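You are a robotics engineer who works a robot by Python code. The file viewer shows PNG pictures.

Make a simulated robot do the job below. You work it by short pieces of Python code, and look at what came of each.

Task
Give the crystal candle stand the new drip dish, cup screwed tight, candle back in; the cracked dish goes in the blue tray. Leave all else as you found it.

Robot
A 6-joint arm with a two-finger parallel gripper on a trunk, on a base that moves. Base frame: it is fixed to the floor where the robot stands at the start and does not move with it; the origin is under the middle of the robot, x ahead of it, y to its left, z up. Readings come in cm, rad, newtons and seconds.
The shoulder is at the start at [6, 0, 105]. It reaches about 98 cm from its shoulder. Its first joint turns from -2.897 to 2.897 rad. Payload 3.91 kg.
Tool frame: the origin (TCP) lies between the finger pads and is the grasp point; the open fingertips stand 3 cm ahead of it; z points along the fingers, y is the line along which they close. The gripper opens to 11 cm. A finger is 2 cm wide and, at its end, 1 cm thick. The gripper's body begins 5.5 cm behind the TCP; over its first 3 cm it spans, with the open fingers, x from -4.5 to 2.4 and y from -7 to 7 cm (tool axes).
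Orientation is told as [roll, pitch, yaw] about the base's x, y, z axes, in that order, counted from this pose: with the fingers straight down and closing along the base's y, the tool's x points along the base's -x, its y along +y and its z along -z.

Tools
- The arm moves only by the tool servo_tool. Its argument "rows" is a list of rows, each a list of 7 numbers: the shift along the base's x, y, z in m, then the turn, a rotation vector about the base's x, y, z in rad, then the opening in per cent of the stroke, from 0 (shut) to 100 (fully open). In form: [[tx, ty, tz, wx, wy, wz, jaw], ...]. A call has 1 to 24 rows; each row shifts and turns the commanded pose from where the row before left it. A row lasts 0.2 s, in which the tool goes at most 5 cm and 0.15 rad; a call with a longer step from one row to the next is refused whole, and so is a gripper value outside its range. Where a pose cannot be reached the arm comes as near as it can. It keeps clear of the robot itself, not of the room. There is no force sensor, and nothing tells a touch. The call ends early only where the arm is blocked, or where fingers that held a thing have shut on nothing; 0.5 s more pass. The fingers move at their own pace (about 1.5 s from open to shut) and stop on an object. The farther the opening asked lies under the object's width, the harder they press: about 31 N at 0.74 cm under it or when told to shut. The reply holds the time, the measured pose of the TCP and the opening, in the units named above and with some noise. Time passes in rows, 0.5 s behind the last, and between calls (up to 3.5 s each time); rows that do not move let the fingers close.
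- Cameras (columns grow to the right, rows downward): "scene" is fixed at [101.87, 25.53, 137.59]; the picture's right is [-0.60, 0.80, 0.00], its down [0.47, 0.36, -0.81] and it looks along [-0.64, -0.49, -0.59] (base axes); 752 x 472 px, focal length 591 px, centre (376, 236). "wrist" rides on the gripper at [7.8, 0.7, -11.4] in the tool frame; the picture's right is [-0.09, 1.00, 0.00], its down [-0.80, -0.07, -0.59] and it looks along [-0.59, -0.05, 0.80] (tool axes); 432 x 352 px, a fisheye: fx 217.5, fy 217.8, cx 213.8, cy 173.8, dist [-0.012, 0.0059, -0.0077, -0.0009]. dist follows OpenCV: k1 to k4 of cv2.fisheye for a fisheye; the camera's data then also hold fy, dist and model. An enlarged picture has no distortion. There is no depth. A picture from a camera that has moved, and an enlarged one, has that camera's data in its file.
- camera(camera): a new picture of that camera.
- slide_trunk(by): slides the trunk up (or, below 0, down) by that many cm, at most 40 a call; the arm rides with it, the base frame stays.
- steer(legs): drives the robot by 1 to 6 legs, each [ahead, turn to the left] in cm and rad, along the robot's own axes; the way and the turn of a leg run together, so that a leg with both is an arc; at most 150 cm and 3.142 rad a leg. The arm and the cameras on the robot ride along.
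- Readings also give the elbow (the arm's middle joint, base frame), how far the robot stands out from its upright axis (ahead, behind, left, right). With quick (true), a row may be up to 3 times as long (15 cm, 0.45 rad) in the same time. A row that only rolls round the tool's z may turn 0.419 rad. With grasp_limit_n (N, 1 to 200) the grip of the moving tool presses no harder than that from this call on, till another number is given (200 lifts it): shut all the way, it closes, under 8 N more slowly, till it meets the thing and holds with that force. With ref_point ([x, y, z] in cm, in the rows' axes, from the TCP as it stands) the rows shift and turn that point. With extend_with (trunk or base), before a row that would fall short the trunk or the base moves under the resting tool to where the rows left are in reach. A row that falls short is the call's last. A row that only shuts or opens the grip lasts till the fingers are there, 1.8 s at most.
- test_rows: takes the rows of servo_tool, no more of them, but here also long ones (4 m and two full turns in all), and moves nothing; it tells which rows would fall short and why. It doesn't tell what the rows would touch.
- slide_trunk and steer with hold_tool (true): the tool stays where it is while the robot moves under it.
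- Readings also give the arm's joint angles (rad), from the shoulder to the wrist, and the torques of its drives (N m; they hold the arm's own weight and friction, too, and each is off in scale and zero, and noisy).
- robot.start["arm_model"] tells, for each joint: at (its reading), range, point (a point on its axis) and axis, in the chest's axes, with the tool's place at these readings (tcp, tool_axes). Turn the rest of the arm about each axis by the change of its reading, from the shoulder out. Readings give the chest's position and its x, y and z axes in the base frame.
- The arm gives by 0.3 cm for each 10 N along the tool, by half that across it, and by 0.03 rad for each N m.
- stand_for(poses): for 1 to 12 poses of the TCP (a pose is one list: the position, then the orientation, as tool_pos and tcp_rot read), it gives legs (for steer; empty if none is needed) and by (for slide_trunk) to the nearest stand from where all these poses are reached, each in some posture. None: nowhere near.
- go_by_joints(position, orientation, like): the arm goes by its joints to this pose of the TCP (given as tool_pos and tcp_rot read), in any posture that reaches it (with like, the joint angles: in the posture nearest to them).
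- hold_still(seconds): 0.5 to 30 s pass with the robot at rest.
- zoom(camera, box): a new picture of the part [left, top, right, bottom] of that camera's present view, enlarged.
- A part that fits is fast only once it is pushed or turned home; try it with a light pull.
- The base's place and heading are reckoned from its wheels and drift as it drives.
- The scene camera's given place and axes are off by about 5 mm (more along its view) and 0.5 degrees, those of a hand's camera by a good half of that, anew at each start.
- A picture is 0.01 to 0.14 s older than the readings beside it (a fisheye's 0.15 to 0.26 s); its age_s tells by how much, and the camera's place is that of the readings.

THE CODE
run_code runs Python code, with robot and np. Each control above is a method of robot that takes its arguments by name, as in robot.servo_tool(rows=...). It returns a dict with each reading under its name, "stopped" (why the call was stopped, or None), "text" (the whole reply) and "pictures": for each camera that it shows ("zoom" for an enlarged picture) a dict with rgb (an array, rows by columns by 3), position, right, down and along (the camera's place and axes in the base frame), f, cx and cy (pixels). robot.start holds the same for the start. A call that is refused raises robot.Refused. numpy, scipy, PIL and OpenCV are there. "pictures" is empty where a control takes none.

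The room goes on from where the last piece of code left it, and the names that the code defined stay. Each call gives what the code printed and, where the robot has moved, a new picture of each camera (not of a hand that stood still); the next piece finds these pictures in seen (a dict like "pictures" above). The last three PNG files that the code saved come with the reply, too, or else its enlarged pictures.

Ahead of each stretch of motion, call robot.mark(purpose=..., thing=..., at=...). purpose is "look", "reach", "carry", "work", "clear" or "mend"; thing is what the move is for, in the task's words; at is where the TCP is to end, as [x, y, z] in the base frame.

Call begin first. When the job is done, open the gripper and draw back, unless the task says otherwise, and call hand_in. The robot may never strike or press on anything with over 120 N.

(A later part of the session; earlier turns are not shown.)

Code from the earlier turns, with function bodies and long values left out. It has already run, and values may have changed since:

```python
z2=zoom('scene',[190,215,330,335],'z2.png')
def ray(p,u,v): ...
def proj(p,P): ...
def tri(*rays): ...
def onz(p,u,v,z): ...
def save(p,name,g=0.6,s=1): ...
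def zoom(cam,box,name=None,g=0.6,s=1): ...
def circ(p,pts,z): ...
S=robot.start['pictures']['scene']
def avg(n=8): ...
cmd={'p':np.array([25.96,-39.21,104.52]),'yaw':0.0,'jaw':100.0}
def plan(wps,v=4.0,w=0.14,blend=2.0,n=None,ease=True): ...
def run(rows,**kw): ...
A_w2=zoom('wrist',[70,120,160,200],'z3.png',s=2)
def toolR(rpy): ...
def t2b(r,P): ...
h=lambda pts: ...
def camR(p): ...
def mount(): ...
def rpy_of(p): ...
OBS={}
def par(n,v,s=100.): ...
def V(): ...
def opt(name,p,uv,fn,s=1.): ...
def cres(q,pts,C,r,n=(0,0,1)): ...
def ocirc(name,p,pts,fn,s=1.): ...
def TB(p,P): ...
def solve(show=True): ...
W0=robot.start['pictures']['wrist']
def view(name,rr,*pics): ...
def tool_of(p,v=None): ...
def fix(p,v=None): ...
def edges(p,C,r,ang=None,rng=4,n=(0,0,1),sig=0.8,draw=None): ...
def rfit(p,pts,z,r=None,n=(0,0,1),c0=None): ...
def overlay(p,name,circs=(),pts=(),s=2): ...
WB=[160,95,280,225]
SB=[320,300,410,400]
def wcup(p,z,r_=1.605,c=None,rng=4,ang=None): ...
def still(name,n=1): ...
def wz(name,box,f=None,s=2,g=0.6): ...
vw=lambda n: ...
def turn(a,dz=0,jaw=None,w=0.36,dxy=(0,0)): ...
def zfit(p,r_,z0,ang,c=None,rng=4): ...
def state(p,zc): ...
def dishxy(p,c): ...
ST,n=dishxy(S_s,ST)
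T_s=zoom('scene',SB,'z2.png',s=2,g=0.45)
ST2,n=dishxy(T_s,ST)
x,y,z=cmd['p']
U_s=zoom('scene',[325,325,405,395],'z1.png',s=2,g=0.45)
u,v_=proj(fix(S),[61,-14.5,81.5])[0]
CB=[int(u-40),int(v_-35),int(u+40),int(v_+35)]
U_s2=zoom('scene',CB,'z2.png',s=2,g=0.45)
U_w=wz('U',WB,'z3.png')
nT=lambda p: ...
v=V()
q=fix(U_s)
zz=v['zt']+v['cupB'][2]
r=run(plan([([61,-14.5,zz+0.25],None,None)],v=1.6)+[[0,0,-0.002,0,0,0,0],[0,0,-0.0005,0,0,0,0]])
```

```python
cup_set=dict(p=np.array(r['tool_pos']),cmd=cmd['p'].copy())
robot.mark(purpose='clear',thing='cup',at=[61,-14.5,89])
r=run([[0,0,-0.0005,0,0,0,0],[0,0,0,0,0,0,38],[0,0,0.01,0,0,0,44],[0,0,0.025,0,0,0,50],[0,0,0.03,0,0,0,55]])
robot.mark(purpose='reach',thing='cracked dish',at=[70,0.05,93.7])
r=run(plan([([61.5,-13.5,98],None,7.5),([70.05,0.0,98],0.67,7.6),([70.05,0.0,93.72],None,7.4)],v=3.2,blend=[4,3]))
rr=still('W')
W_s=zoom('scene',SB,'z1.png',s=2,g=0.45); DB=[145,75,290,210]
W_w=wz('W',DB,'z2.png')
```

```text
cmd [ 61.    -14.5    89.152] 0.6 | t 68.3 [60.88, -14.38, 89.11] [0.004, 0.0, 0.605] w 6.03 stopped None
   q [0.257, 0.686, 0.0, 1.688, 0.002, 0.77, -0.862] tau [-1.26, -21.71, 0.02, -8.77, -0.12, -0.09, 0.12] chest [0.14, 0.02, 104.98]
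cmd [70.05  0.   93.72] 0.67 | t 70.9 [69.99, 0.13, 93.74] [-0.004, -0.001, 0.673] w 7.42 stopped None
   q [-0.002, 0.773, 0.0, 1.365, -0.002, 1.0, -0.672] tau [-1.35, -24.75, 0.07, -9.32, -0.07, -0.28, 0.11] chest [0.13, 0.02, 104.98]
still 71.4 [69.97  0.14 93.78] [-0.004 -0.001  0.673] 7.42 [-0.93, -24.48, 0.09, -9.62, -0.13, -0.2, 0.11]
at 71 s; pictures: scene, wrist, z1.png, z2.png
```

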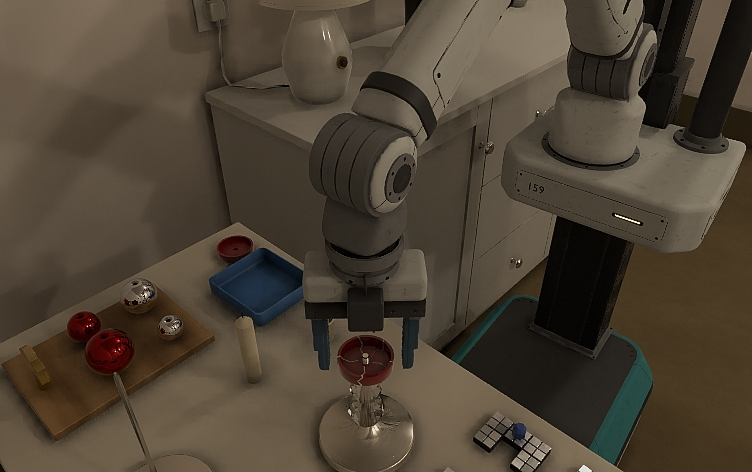

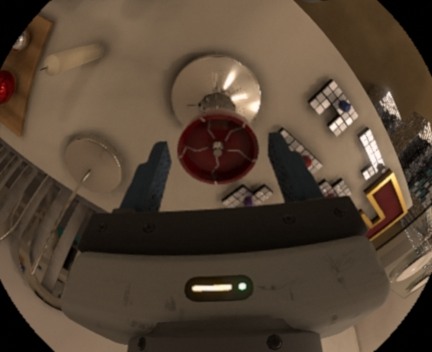

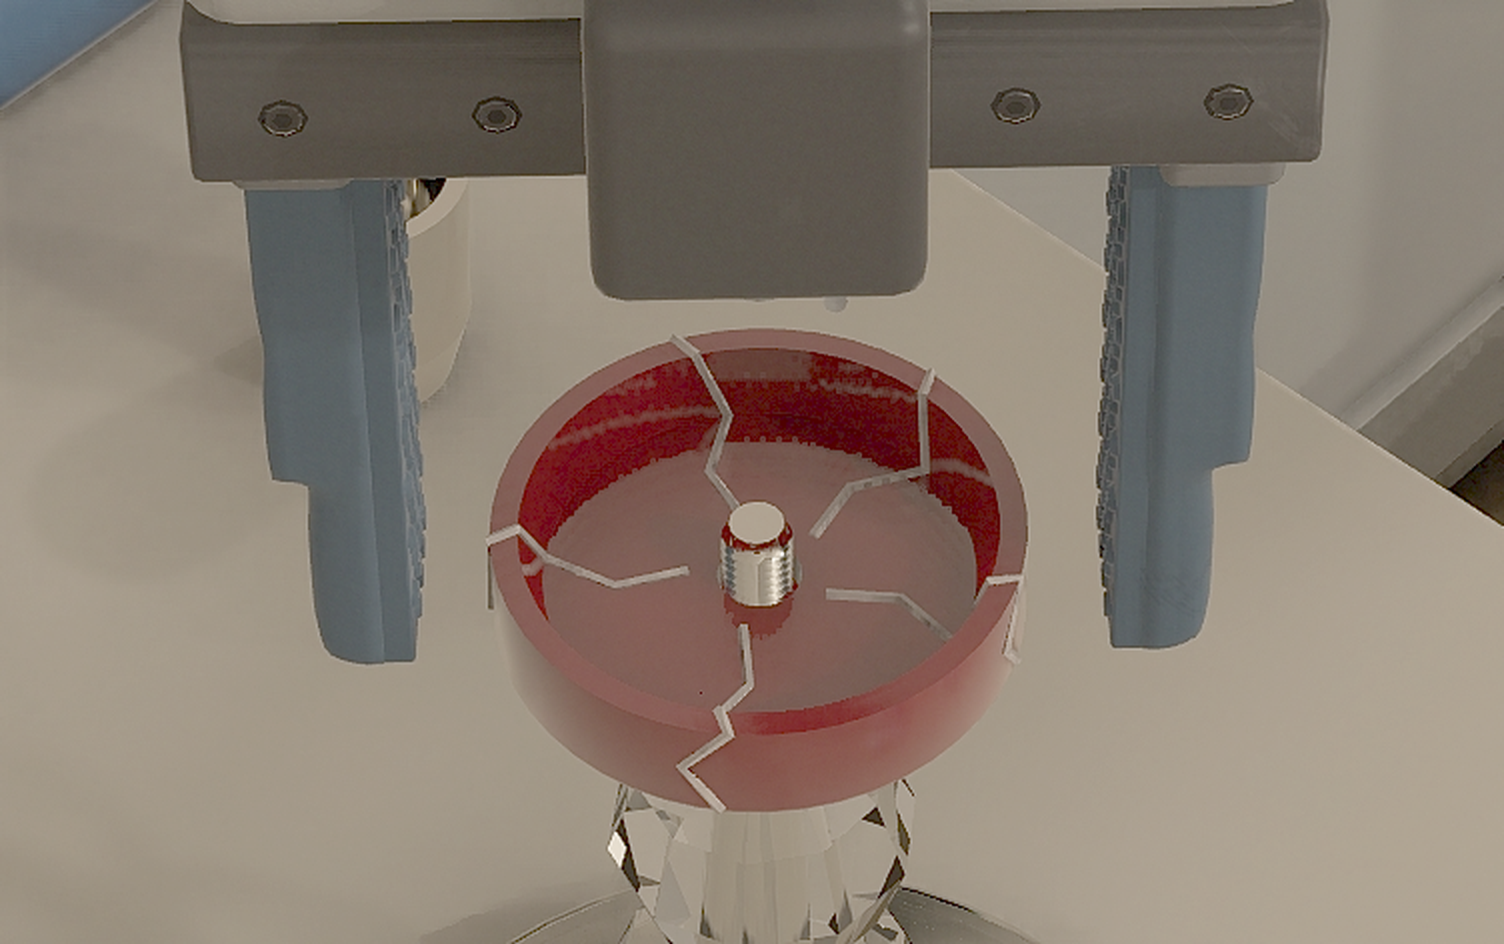

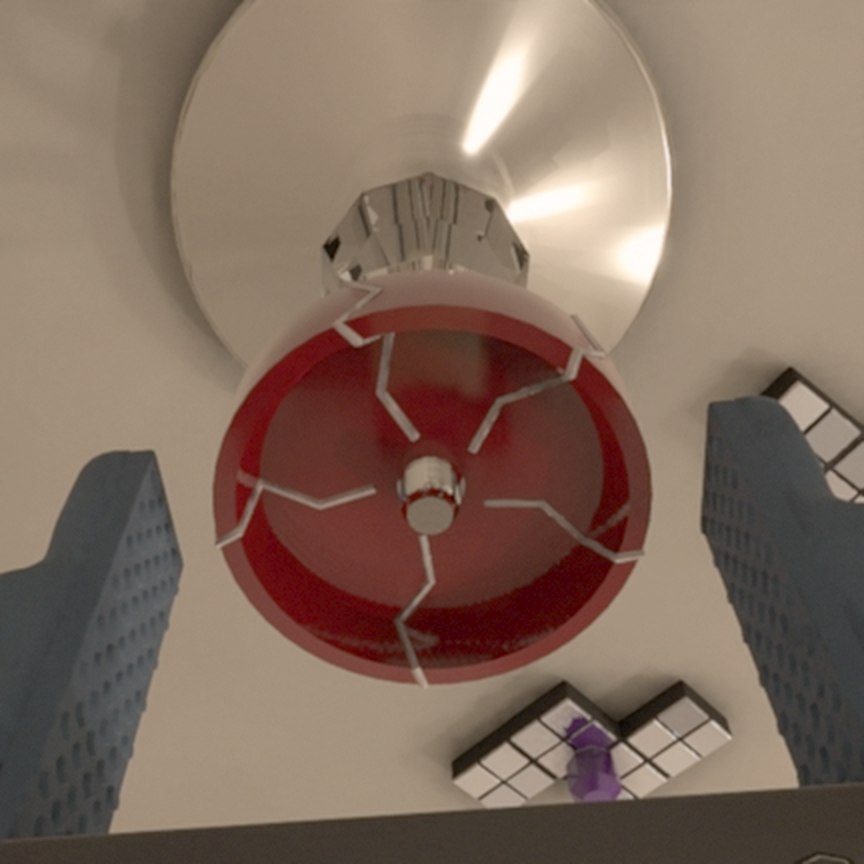

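```python
par('rod',[70,0,92.02]);par('od',[70,0.05])
opt('W_rod',W_w,h([(430,516)]),lambda v:v['rod'],.7); opt('Ws_rod',W_s,h([(756.5,522)]),lambda v:v['rod'],.7)
x,e=wcup(W_w,v['zd'],2.93,c=[70,0.05],rng=5); print(x,len(e))
ocirc('W_d',W_w,e,lambda v:([*v['od'],v['zd']],v['rd']),1)
x,e=wcup(W_s,v['zd'],2.93,c=[70,0.05],rng=3,ang=np.arange(130,310,7)); print(x,len(e))
ocirc('Ws_d',W_s,e,lambda v:([*v['od'],v['zd']],v['rd']),1)
opt('Ws',W_s,h([(415,661),(1114,646)]),lambda v:TB(W_w,[[-v['hw'],-3.71-v['e'],v['L']],[-v['hw'],3.71+v['e'],v['L']]]),1.5)
opt('Wf',W_w,h([(154,449),(710,402),(183,565),(701,528)]),lambda v:TB(W_w,[[v['hw'],-3.71-v['e'],v['L']],[v['hw'],3.71+v['e'],v['L']],[-v['hw'],-3.71-v['e'],v['L']],[-v['hw'],3.71+v['e'],v['L']]]),1.2)
solve(['rod','od','TW','zd','zt','nd','znd','L']); v=V()
d=v['od']-v['TW'][:2]; print(d)
d=np.clip(d,-.12,.12)
r=run([[d[0]/100,d[1]/100,-0.001,0,0,0,60],[0,0,0,0,0,0,0],[0,0,0,0,0,0,0]],grasp_limit_n=12)
assert 5.4<r['width']<6.2
X_s=zoom('scene',SB,'z1.png',s=2,g=0.45)
q=fix(z2); tc=np.array([onz(q,u,w,v['zt']+2.5) for u,w in [(170,255),(390,122),(590,243),(368,398)]]); print(tc,tc.mean(0))
print(tri(ray(q,390,130),ray(fix(A_w2),262/2,507/2)),tri(ray(q,368,390),ray(fix(A_w2),738/2,430/2)))
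robot.mark(purpose='carry',thing='cracked dish',at=[59,-28.5,81.4])
r=run([[0,0,dz,0,0,0,0] for dz in (0.003,0.006,0.008,0.008)])
Y_s=zoom('scene',SB,'z2.png',s=2,g=0.45)
```

```text
[69.872  0.011  2.923] 35
[70.005  0.06   2.944] 26
L [2.8131] +- [0.167]
zd [91.944] +- [0.169]
nd [55.2479, -38.8663] +- [0.048, 0.06]
znd [79.4256] +- [0.177]
zt [78.1931] +- [0.175]
TW [69.9886, 0.1137, 93.8126, -0.0039, -0.0009, 0.6731] +- [0.025, 0.023, 0.029, 0.001, 0.001, 0.001]
rod [69.9535, -0.0052, 91.9431] +- [0.026, 0.024, 0.17]
od [69.9431, 0.0217] +- [0.023, 0.021]
{'LLo': 0.9, 'Af1': 0.3, 'Af2': 0.6, 'W0f': 0.7, 'As': 0.5, 'S0': 0.4, 's_foot': 0.8, 's_dish': 0.5, 's_cup': 0.4, 'A_foot': 0.3, 'A_dish': 0.5, 'A_cup': 0.6, 's_wick': 0.8, 'A_wick': 0.2, 's_nd': 0.7, 's_nh': 0.5, 'A_nh': 0.3, '0_nh': 0.3, 's_co': 0.2, 'A_co': 0.4, '0_co': 0.7, 'B_foot': 0.6, 'B_dish': 0.3, 'B_cup': 0.5, 'B_wick': 0.5, 'Bf': 0.3, 'Bs': 0.1, 'D_foot': 1.1, 'D_dish': 0.6, 'D_cup': 0.5, 'Df': 0.4, 'Ds': 1.0, 'D_cb': 0.7, 'Ds_cb': 0.3, 's_ndb': 0.4, 'zt': 0.8, 'Es_cb': 0.3, 'Es': 0.2, 'touch': 0.4, 'G_foot': 0.4, 'G_dish': 0.6, 'G_cup': 0.5, 'Gf': 0.2, 'Gs': 0.4, 'H_cup': 0.3, 'H_dish': 1.1, 'Hs': 1.1, 'U_ci': 0.6, 'Us_ci': 0.6, 'Us_cb': 0.5, 'cupax': 1.0, 'Us': 0.3, 'W_rod': 0.1, 'Ws_rod': 0.1, 'W_d': 0.3, 'Ws_d': 0.3, 'Ws': 0.7, 'Wf': 0.6}
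[-0.046 -0.092]
cmd [70.004 -0.092 93.62 ] 0.67 | t 73.0 [69.81, 0.07, 93.73] [-0.002, -0.001, 0.673] w 5.68 stopped None
   q [0.0, 0.773, 0.0, 1.368, -0.002, 0.998, -0.674] tau [-1.15, -23.47, 0.08, -9.7, -0.09, -0.15, 0.1] chest [0.12, 0.02, 104.98]
[[ 64.4   -34.381  80.693]
 [ 53.495 -33.782  80.693]
 [ 54.261 -22.153  80.693]
 [ 65.28  -22.726  80.693]] [ 59.359 -28.26   80.693]
(array([ 53.893, -33.379,  80.727]), [0.01560236203930251, 0.0156023620393196]) (array([ 65.16 , -22.745,  80.918]), [0.0642456544620994, 0.0642456544620918])
cmd [70.004 -0.092 96.12 ] 0.67 | t 74.2 [70.07, -0.05, 96.16] [-0.002, 0.0, 0.673] w 5.68 stopped None
   q [0.0, 0.747, 0.0, 1.346, -0.002, 1.047, -0.674] tau [-1.12, -24.38, 0.01, -10.01, -0.13, -0.15, 0.11] chest [0.11, 0.02, 104.98]
at 74 s; pictures: scene, wrist, z1.png, z2.png
```

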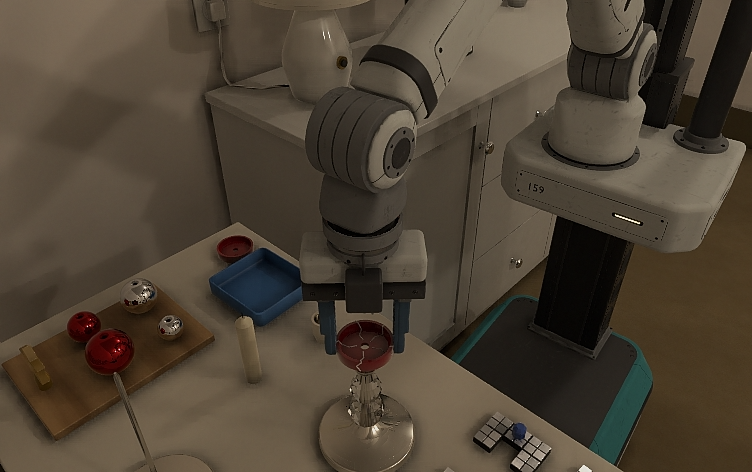

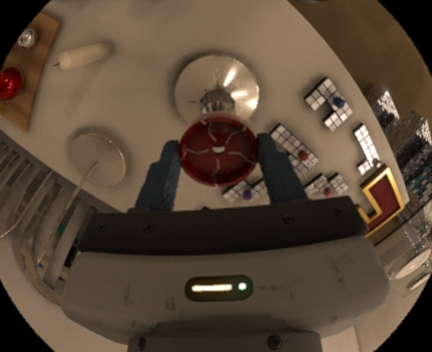

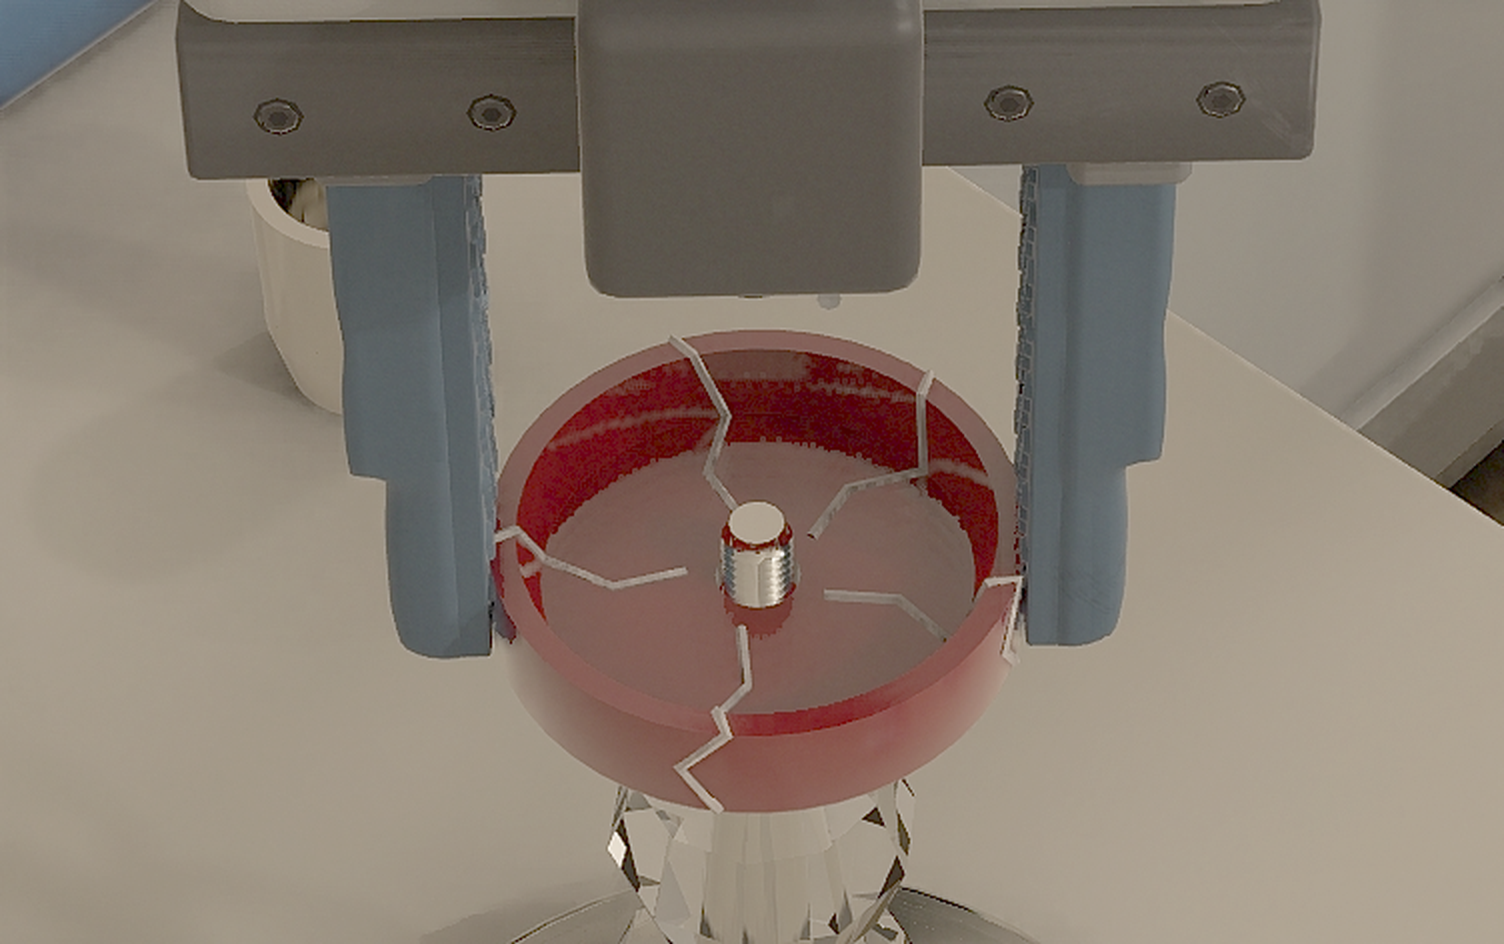

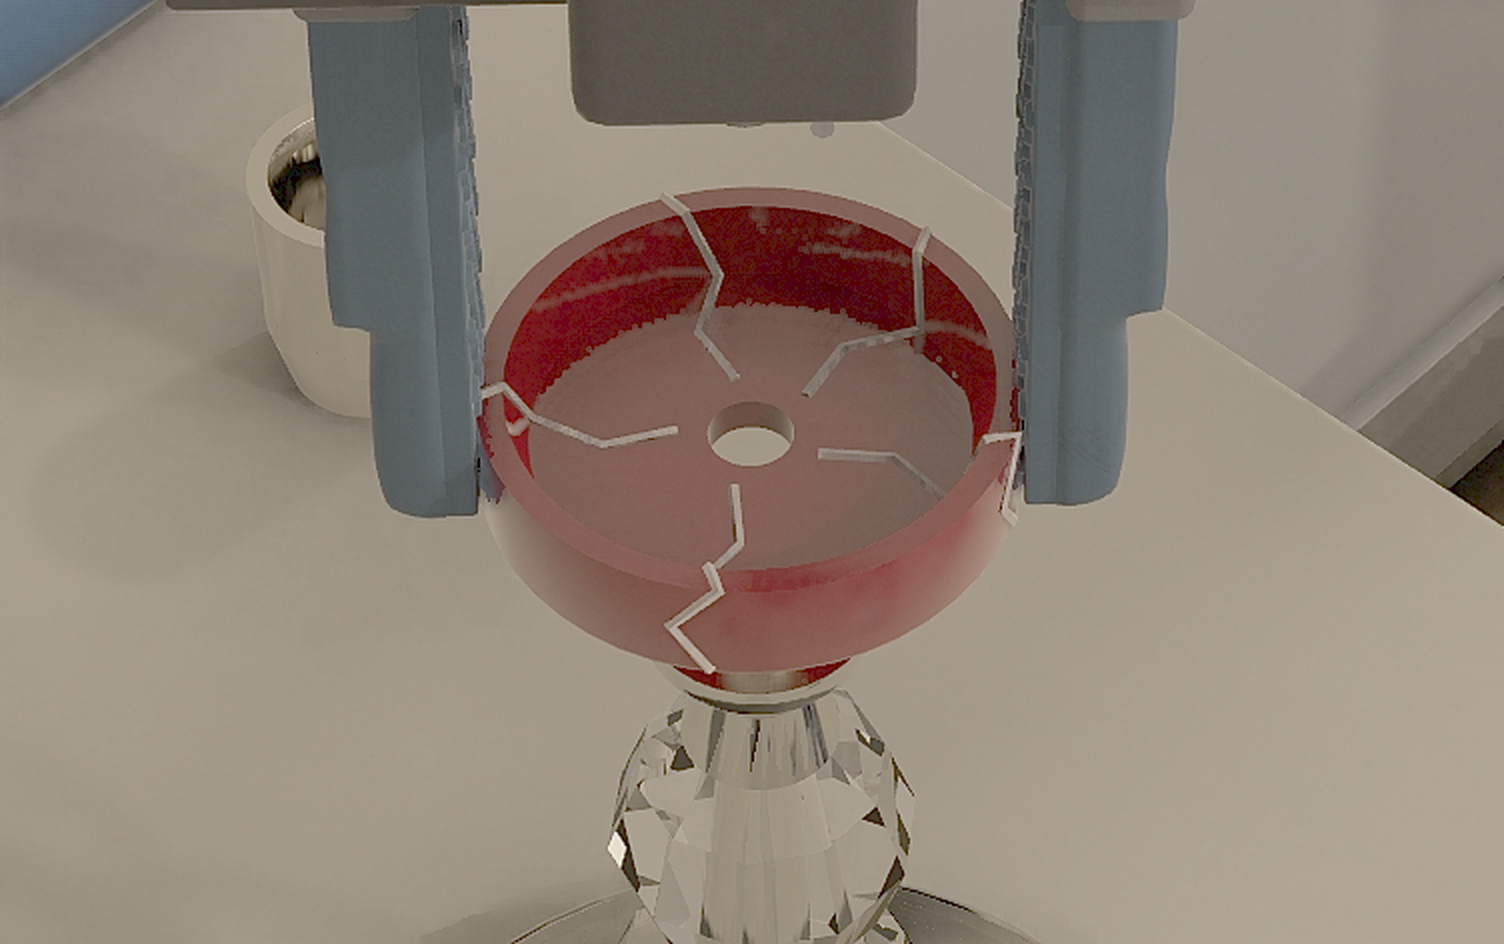

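```python
r=run(plan([([60,-26.5,95],0.72,None),([59.4,-28.2,86],0.72,None),([59.4,-28.2,81.9],None,None)],v=4,blend=[6,3]))
rr=still('Z')
TBX=[205,225,325,330]
Z_s=zoom('scene',TBX,'z1.png',s=2,g=0.45)
Z_s2=zoom('scene',[325,325,405,395],'z2.png',s=2,g=0.45)
Z_w=wz('Z',[60,30,310,230],'z3.png')
```

```text
cmd [ 59.4 -28.2  81.9] 0.72 | t 77.1 [59.4, -28.29, 81.93] [0.003, -0.004, 0.723] w 5.68 stopped None
   q [0.489, 0.876, 0.0, 1.546, 0.005, 0.721, -1.216] tau [-1.08, -24.85, 0.01, -8.06, -0.08, -0.2, 0.08] chest [0.11, 0.02, 104.98]
still 77.6 [ 59.4  -28.27  81.94] [ 0.003 -0.004  0.723] 5.68 [-1.05, -24.83, 0.04, -8.46, -0.13, -0.19, 0.11]
at 78 s; pictures: scene, wrist, z1.png, z2.png, z3.png
```

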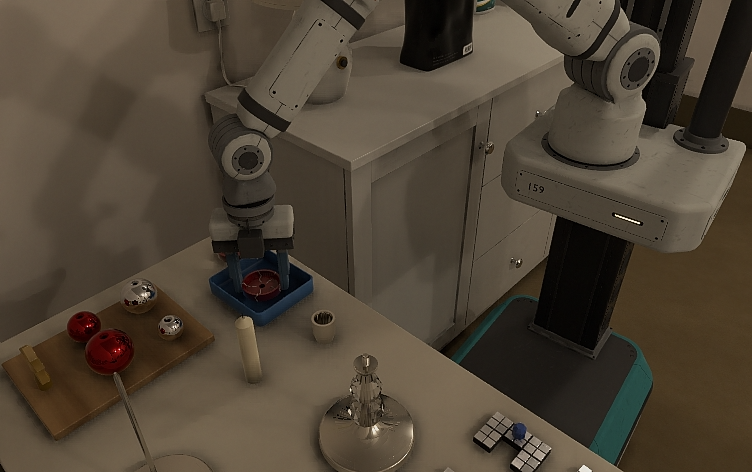

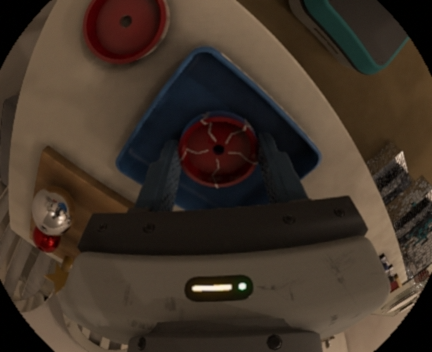

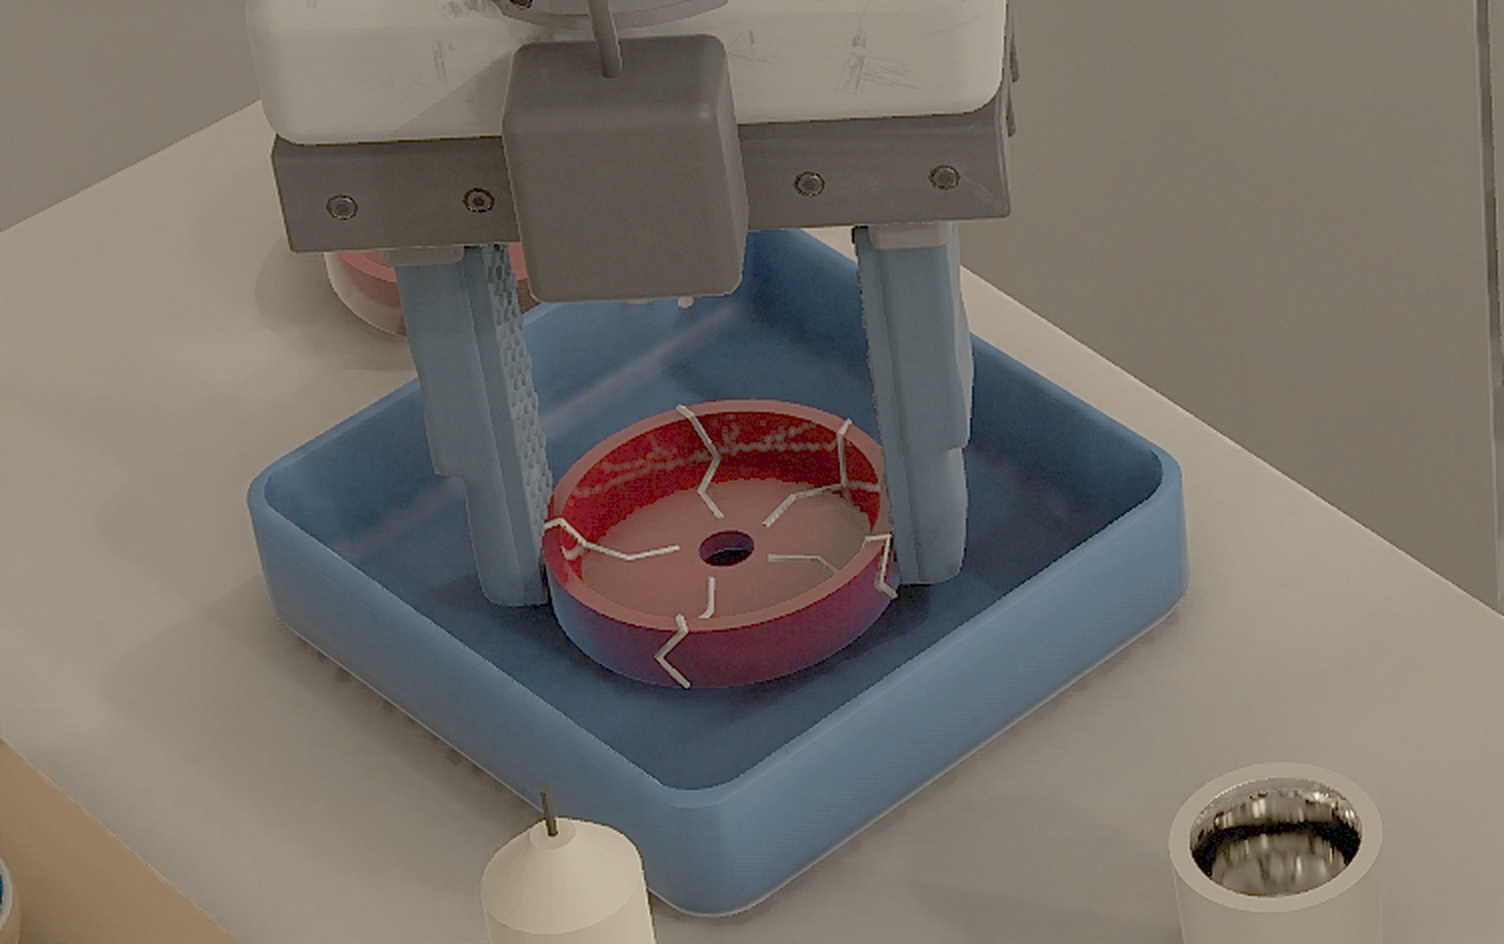

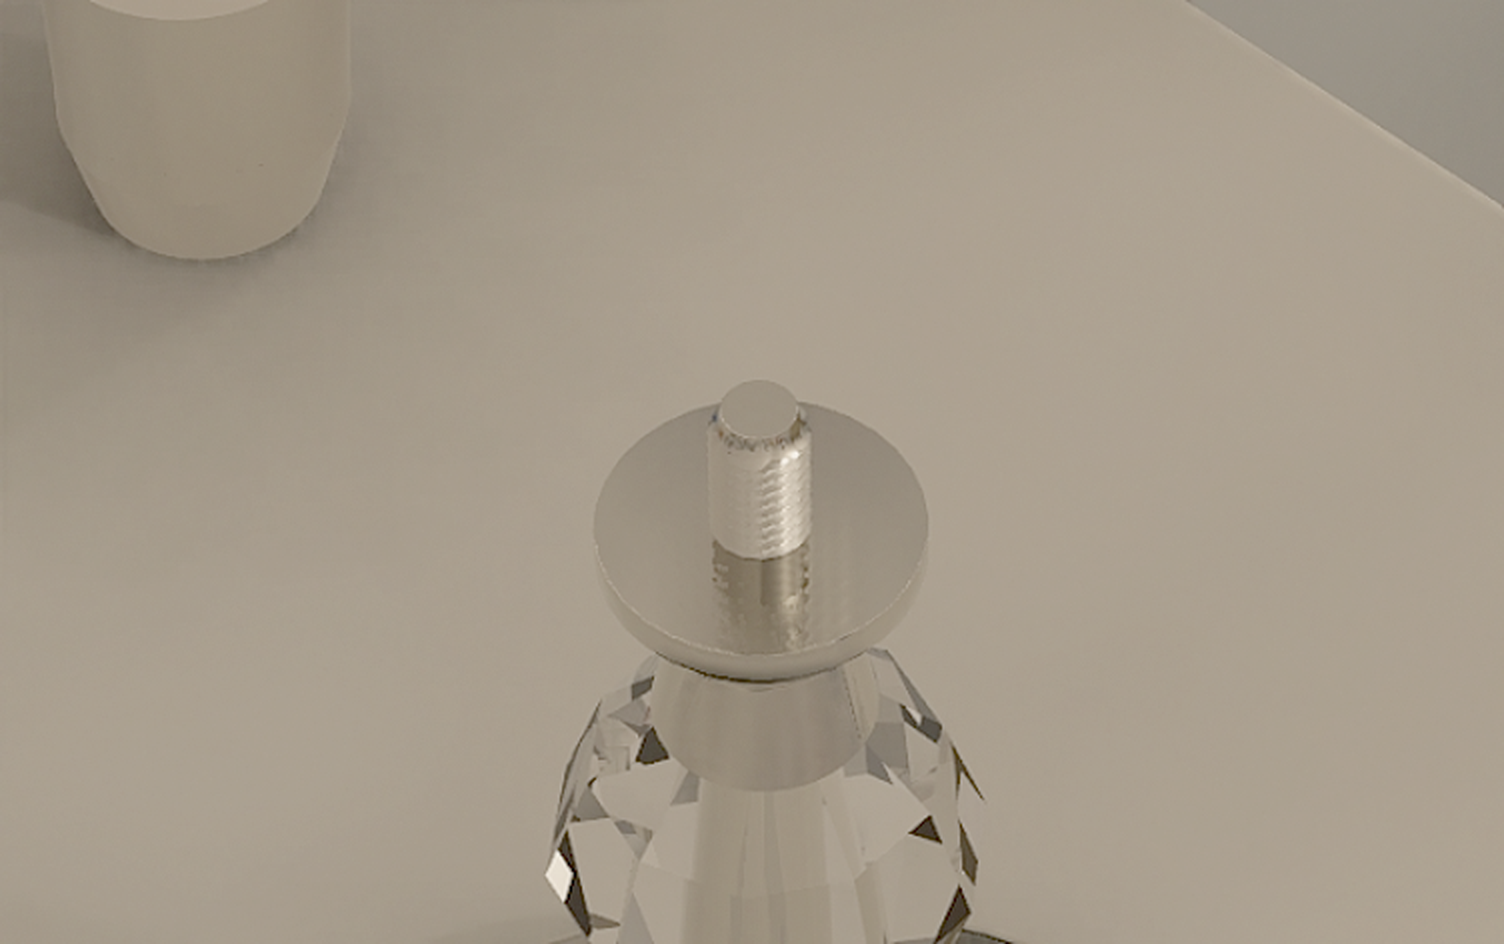

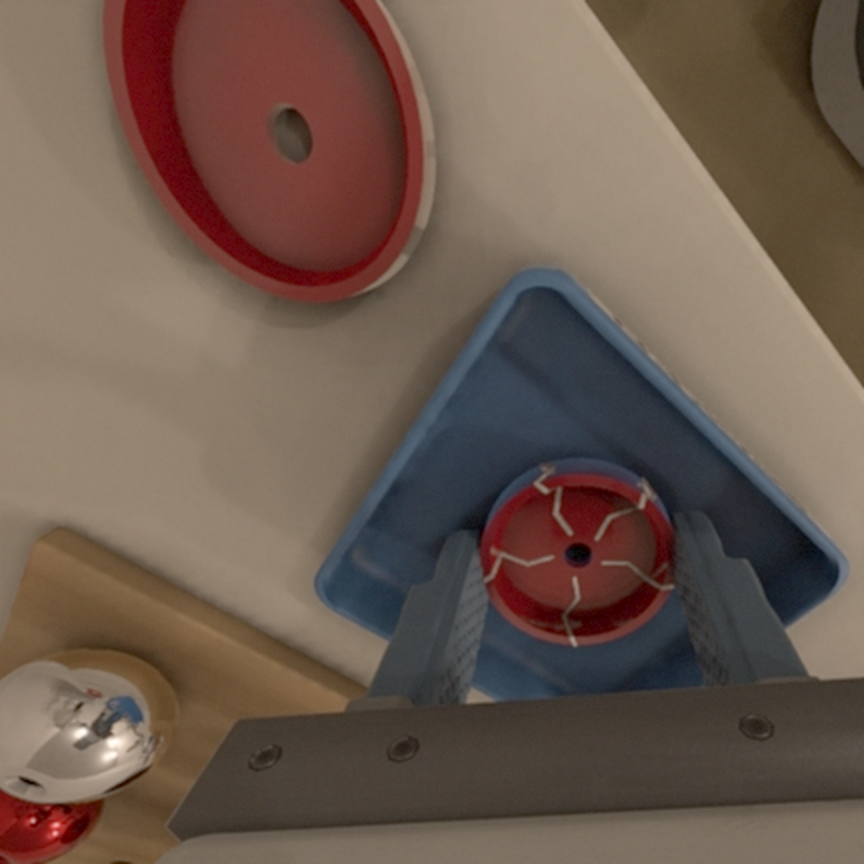

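```python
opt('Z_nh',Z_w,h([(290,133)]),lambda v:[*v['nd'],v['znh']],.8)
ocirc('Z_nd',Z_w,h([(104,30),(125,130),(175,220),(250,283),(320,302),(385,270),(423,170),(405,70),(372,3)]),lambda v:([*v['nd'],v['znd']],v['rd']),1)
opt('Zs',Z_s,h([(548,603),(902,585)]),lambda v:TB(Z_w,[[-v['hw'],-2.84-v['e'],v['L']],[-v['hw'],2.84+v['e'],v['L']]]),1.5)
solve(['nd','znd','zt','TZ','rod']); v=V()
print('wall',onz(fix(W0),130,118,0),onz(fix(W0),145,195,0))
r=run([[0,0,-0.0025,0,0,0,0],[0,0,-0.0015,0,0,0,0],[0,0,-0.001,0,0,0,0]])
zoom('scene',TBX,'z1.png',s=2,g=0.45);
```

```text
nd [55.2189, -38.9431] +- [0.033, 0.039]
znd [79.38] +- [0.172]
zt [78.1634] +- [0.173]
rod [69.9549, -0.0089, 91.9407] +- [0.026, 0.024, 0.17]
TZ [59.399, -28.2247, 81.9295, 0.0029, -0.004, 0.7229] +- [0.03, 0.031, 0.033, 0.001, 0.001, 0.001]
{'LLo': 0.9, 'Af1': 0.3, 'Af2': 0.5, 'W0f': 0.7, 'As': 0.5, 'S0': 0.4, 's_foot': 0.8, 's_dish': 0.6, 's_cup': 0.4, 'A_foot': 0.3, 'A_dish': 0.5, 'A_cup': 0.6, 's_wick': 0.8, 'A_wick': 0.2, 's_nd': 0.7, 's_nh': 0.6, 'A_nh': 0.2, '0_nh': 0.3, 's_co': 0.2, 'A_co': 0.4, '0_co': 0.6, 'B_foot': 0.6, 'B_dish': 0.3, 'B_cup': 0.4, 'B_wick': 0.5, 'Bf': 0.3, 'Bs': 0.1, 'D_foot': 1.1, 'D_dish': 0.6, 'D_cup': 0.5, 'Df': 0.4, 'Ds': 1.1, 'D_cb': 0.8, 'Ds_cb': 0.3, 's_ndb': 0.5, 'zt': 0.8, 'Es_cb': 0.3, 'Es': 0.2, 'touch': 0.8, 'G_foot': 0.5, 'G_dish': 0.6, 'G_cup': 0.5, 'Gf': 0.2, 'Gs': 0.4, 'H_cup': 0.3, 'H_dish': 1.1, 'Hs': 1.0, 'U_ci': 0.6, 'Us_ci': 0.7, 'Us_cb': 0.5, 'cupax': 1.0, 'Us': 0.3, 'W_rod': 0.1, 'Ws_rod': 0.1, 'W_d': 0.3, 'Ws_d': 0.3, 'Ws': 0.7, 'Wf': 0.6, 'Z_nh': 0.9, 'Z_nd': 0.7, 'Zs': 0.4}
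wall [ 57.795 -92.784   0.   ] [118.448 -99.841   0.   ]
cmd [ 59.4 -28.2  81.4] 0.72 | t 78.2 [59.32, -28.14, 81.62] [0.001, -0.004, 0.723] w 5.68 stopped None
   q [0.487, 0.88, 0.0, 1.55, 0.003, 0.712, -1.215] tau [-1.33, -22.25, 0.03, -8.06, -0.22, -0.3, 0.14] chest [-0.05, 0.06, 105.04]
at 78 s; pictures: scene, wrist, z1.png
```

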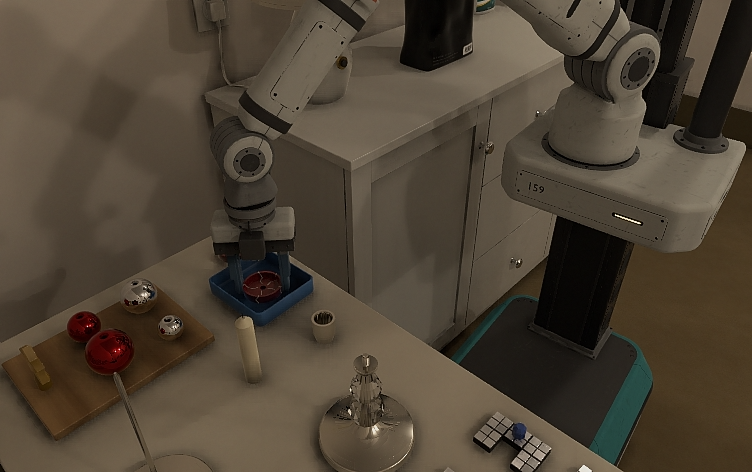

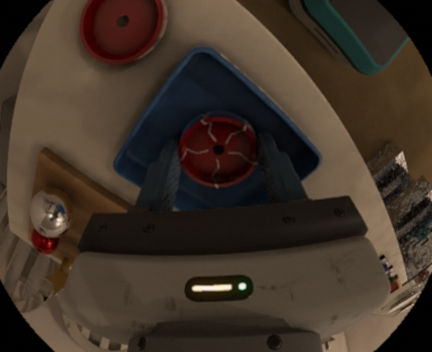

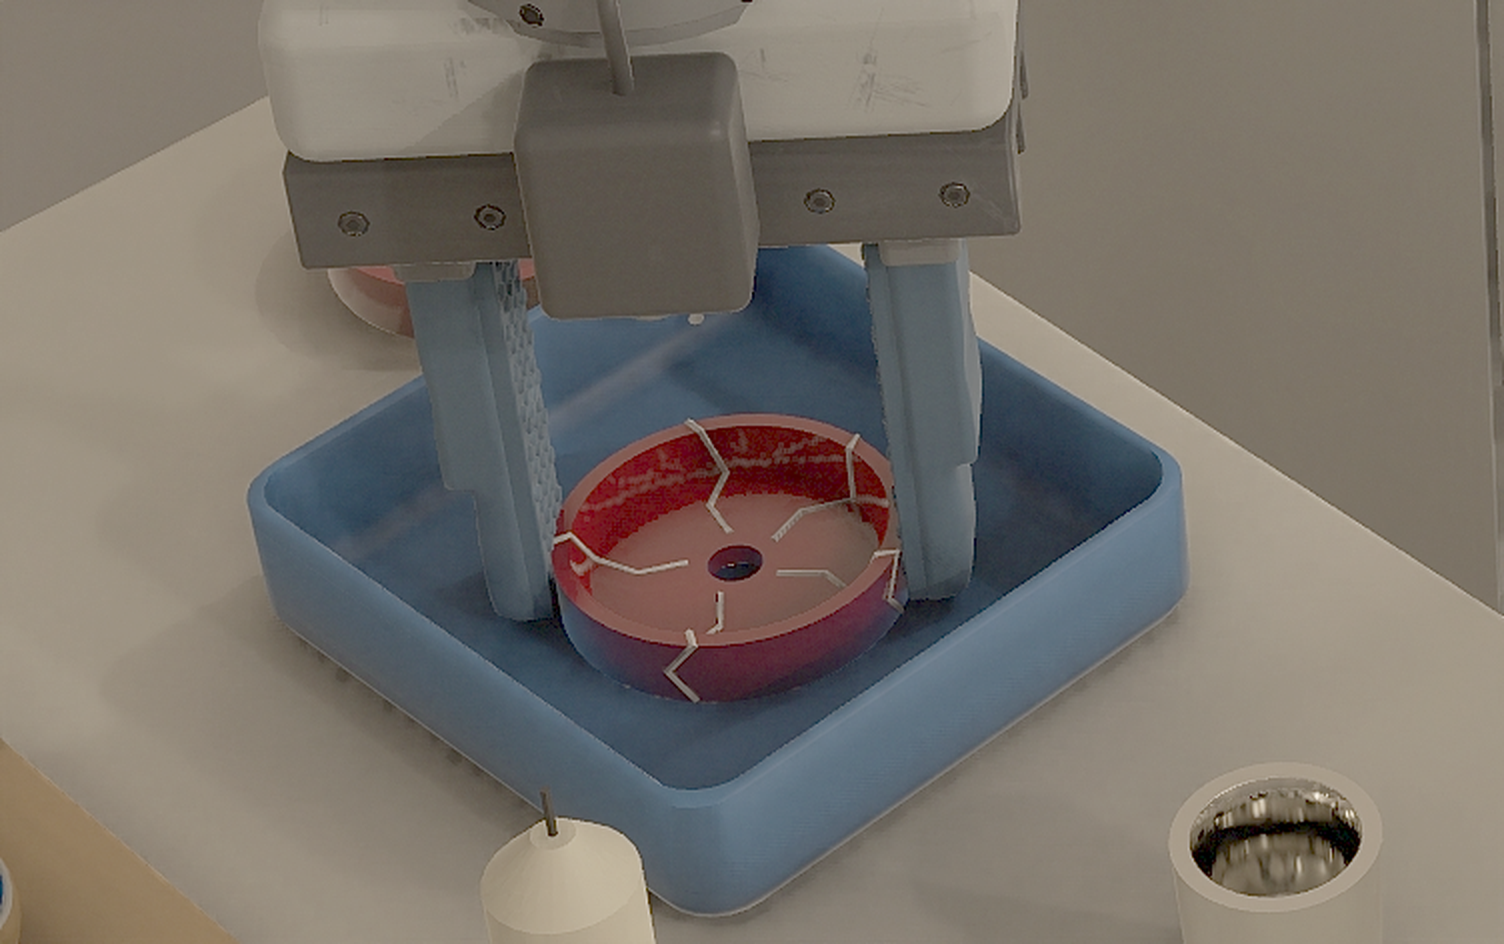

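```python
robot.mark(purpose='clear',thing='cracked dish',at=[59.4,-28.2,85])
r=run([[0,0,0.001,0,0,0,0],[0,0,0,0,0,0,64],[0,0,0.01,0,0,0,66],[0,0,0.02,0,0,0,68]])
robot.mark(purpose='reach',thing='new drip dish',at=[55.22,-38.94,81.2])
r=run(plan([([59,-29,87],0.75,None),([55.25,-38.95,86.8],1.0,7.5),([55.25,-38.95,81.25],None,7.3)],v=2.6,blend=[2,3]))
rr=still('N1')
N1_w=wz('N1',DB,'z2.png'); NB=[195,215,275,280]
N1_s=zoom('scene',NB,'z1.png',s=2,g=0.45)
v=V(); x,e=wcup(N1_w,v['znd'],2.93,c=v['nd'],rng=6); print(x,len(e),'dish - tool',x[:2]-rr['tool_pos'][:2])
```

```text
cmd [ 59.4 -28.2  84.5] 0.72 | t 79.9 [59.23, -28.12, 84.43] [0.001, -0.002, 0.723] w 7.47 stopped None
   q [0.487, 0.829, 0.0, 1.555, 0.003, 0.756, -1.213] tau [-0.77, -24.13, 0.11, -8.3, -0.12, -0.27, 0.11] chest [-0.05, 0.06, 105.03]
cmd [ 55.25 -38.95  81.25] 1.0 | t 82.1 [55.15, -38.82, 82.08] [-0.027, 0.0, 1.007] w 7.45 stopped None
   q [0.67, 0.913, 0.0, 1.464, 0.002, 0.74, -1.677] tau [-1.0, -13.29, 0.02, -3.46, -0.14, -0.01, 0.08] chest [-0.07, 0.1, 105.08]
still 82.6 [ 55.14 -38.81  82.07] [-0.033  0.002  1.009] 7.45 [-1.25, -13.43, 0.12, -3.17, -0.21, 0.18, 0.12]
[ 55.957 -38.495   2.215] 4 dish - tool [0.817 0.315]
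at 83 s; pictures: scene, wrist, z2.png, z1.png
```

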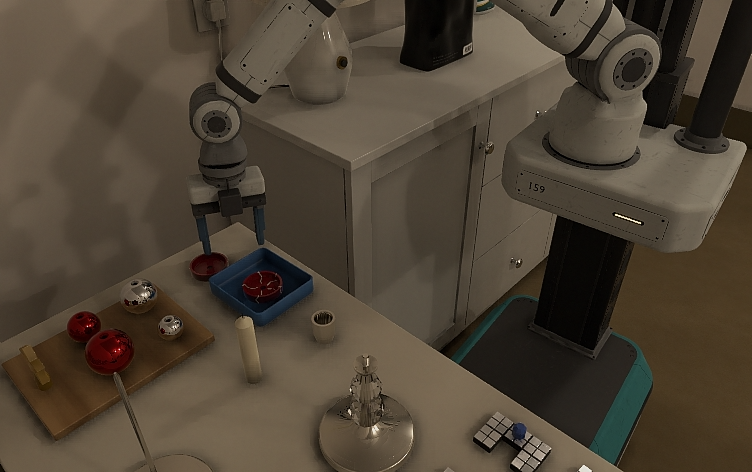

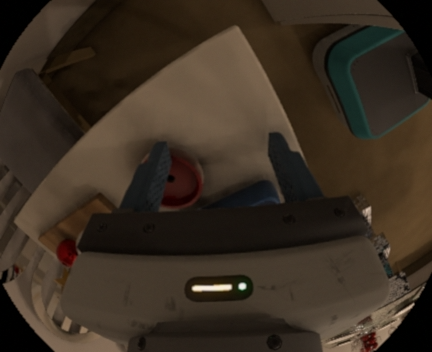

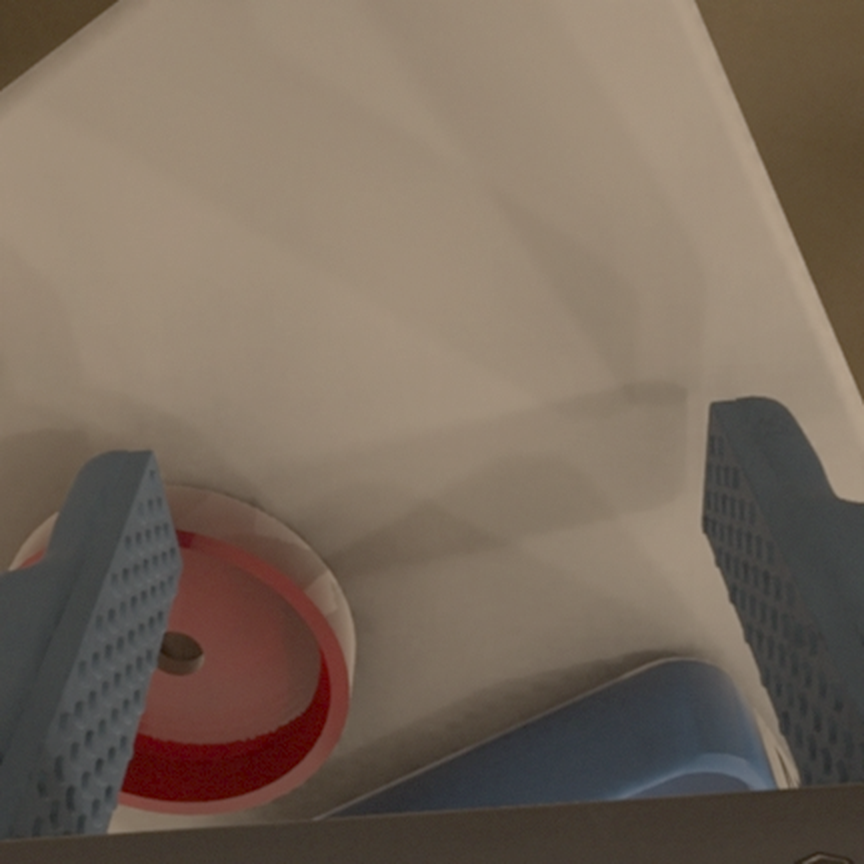

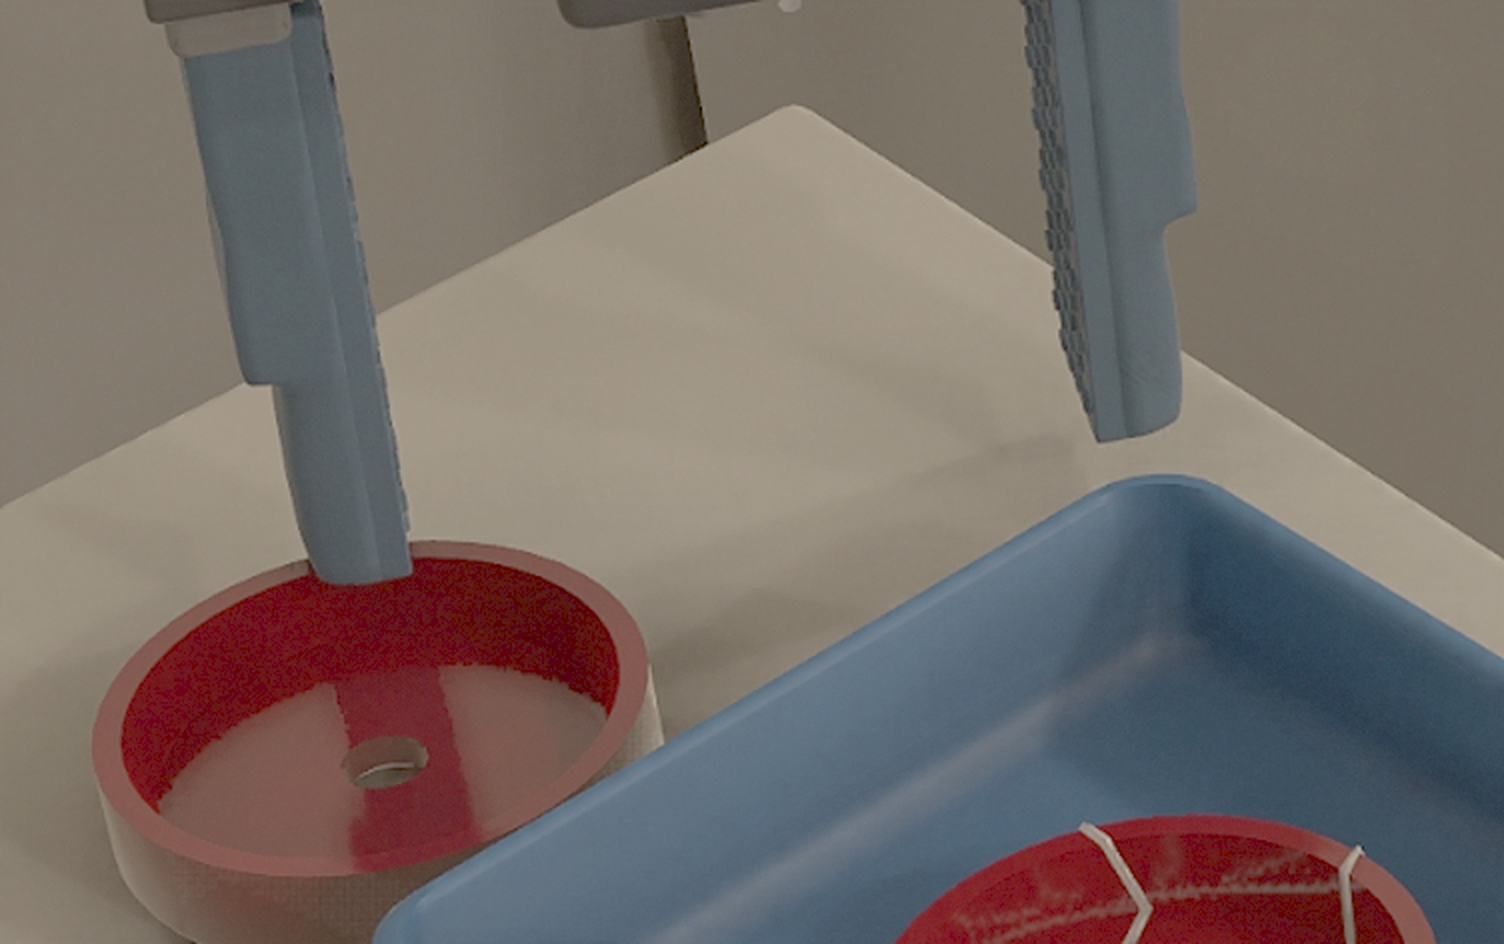

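```python
q=fix(N1_s)
c,r_,err=circ(q,h([(93,755),(140,650),(300,563),(430,541),(580,572),(650,670),(590,772),(440,855),(300,877),(150,840)]),v['znd']); print(c,r_,err)
print(tri(ray(q,385/2,762/2),ray(fix(N1_w),178/2,653/2)))
robot.mark(purpose='mend',thing='new drip dish',at=[float(c[0]),float(c[1]),83.6])
x,y,z=cmd['p']
r=run(plan([([x,y,84.2],None,7.5),([c[0]+0.05,c[1],83.8],1.5,7.5)],v=1.8,blend=1))
rr=still('N2')
N2_w=wz('N2',DB,'z2.png'); NB=[170,225,250,290]
N2_s=zoom('scene',NB,'z1.png',s=2,g=0.45)
x,e=wcup(N2_w,v['znd'],2.93,c=c,rng=6); print(x,len(e),'dish - tool',x[:2]-rr['tool_pos'][:2])
```

```text
[ 60.809 -38.766] 2.909832066515814 0.0631566553604066
(array([ 60.798, -38.62 ,  78.632]), [0.07776167530078161, 0.07776167530078398])
cmd [ 60.859 -38.766  83.8  ] 1.5 | t 84.4 [60.8, -38.8, 83.86] [0.001, 0.001, 1.508] w 7.48 stopped None
   q [0.616, 0.99, 0.0, 1.237, -0.002, 0.918, -2.124] tau [-0.68, -26.17, 0.15, -9.38, -0.06, -0.31, 0.13] chest [-0.09, -0.04, 105.15]
still 84.9 [ 60.79 -38.82  83.82] [0.001 0.    1.508] 7.48 [-1.06, -26.9, 0.18, -8.98, -0.13, -0.25, 0.15]
[ 60.805 -38.838   2.813] 16 dish - tool [ 0.015 -0.018]
at 85 s; pictures: scene, wrist, z2.png, z1.png
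```

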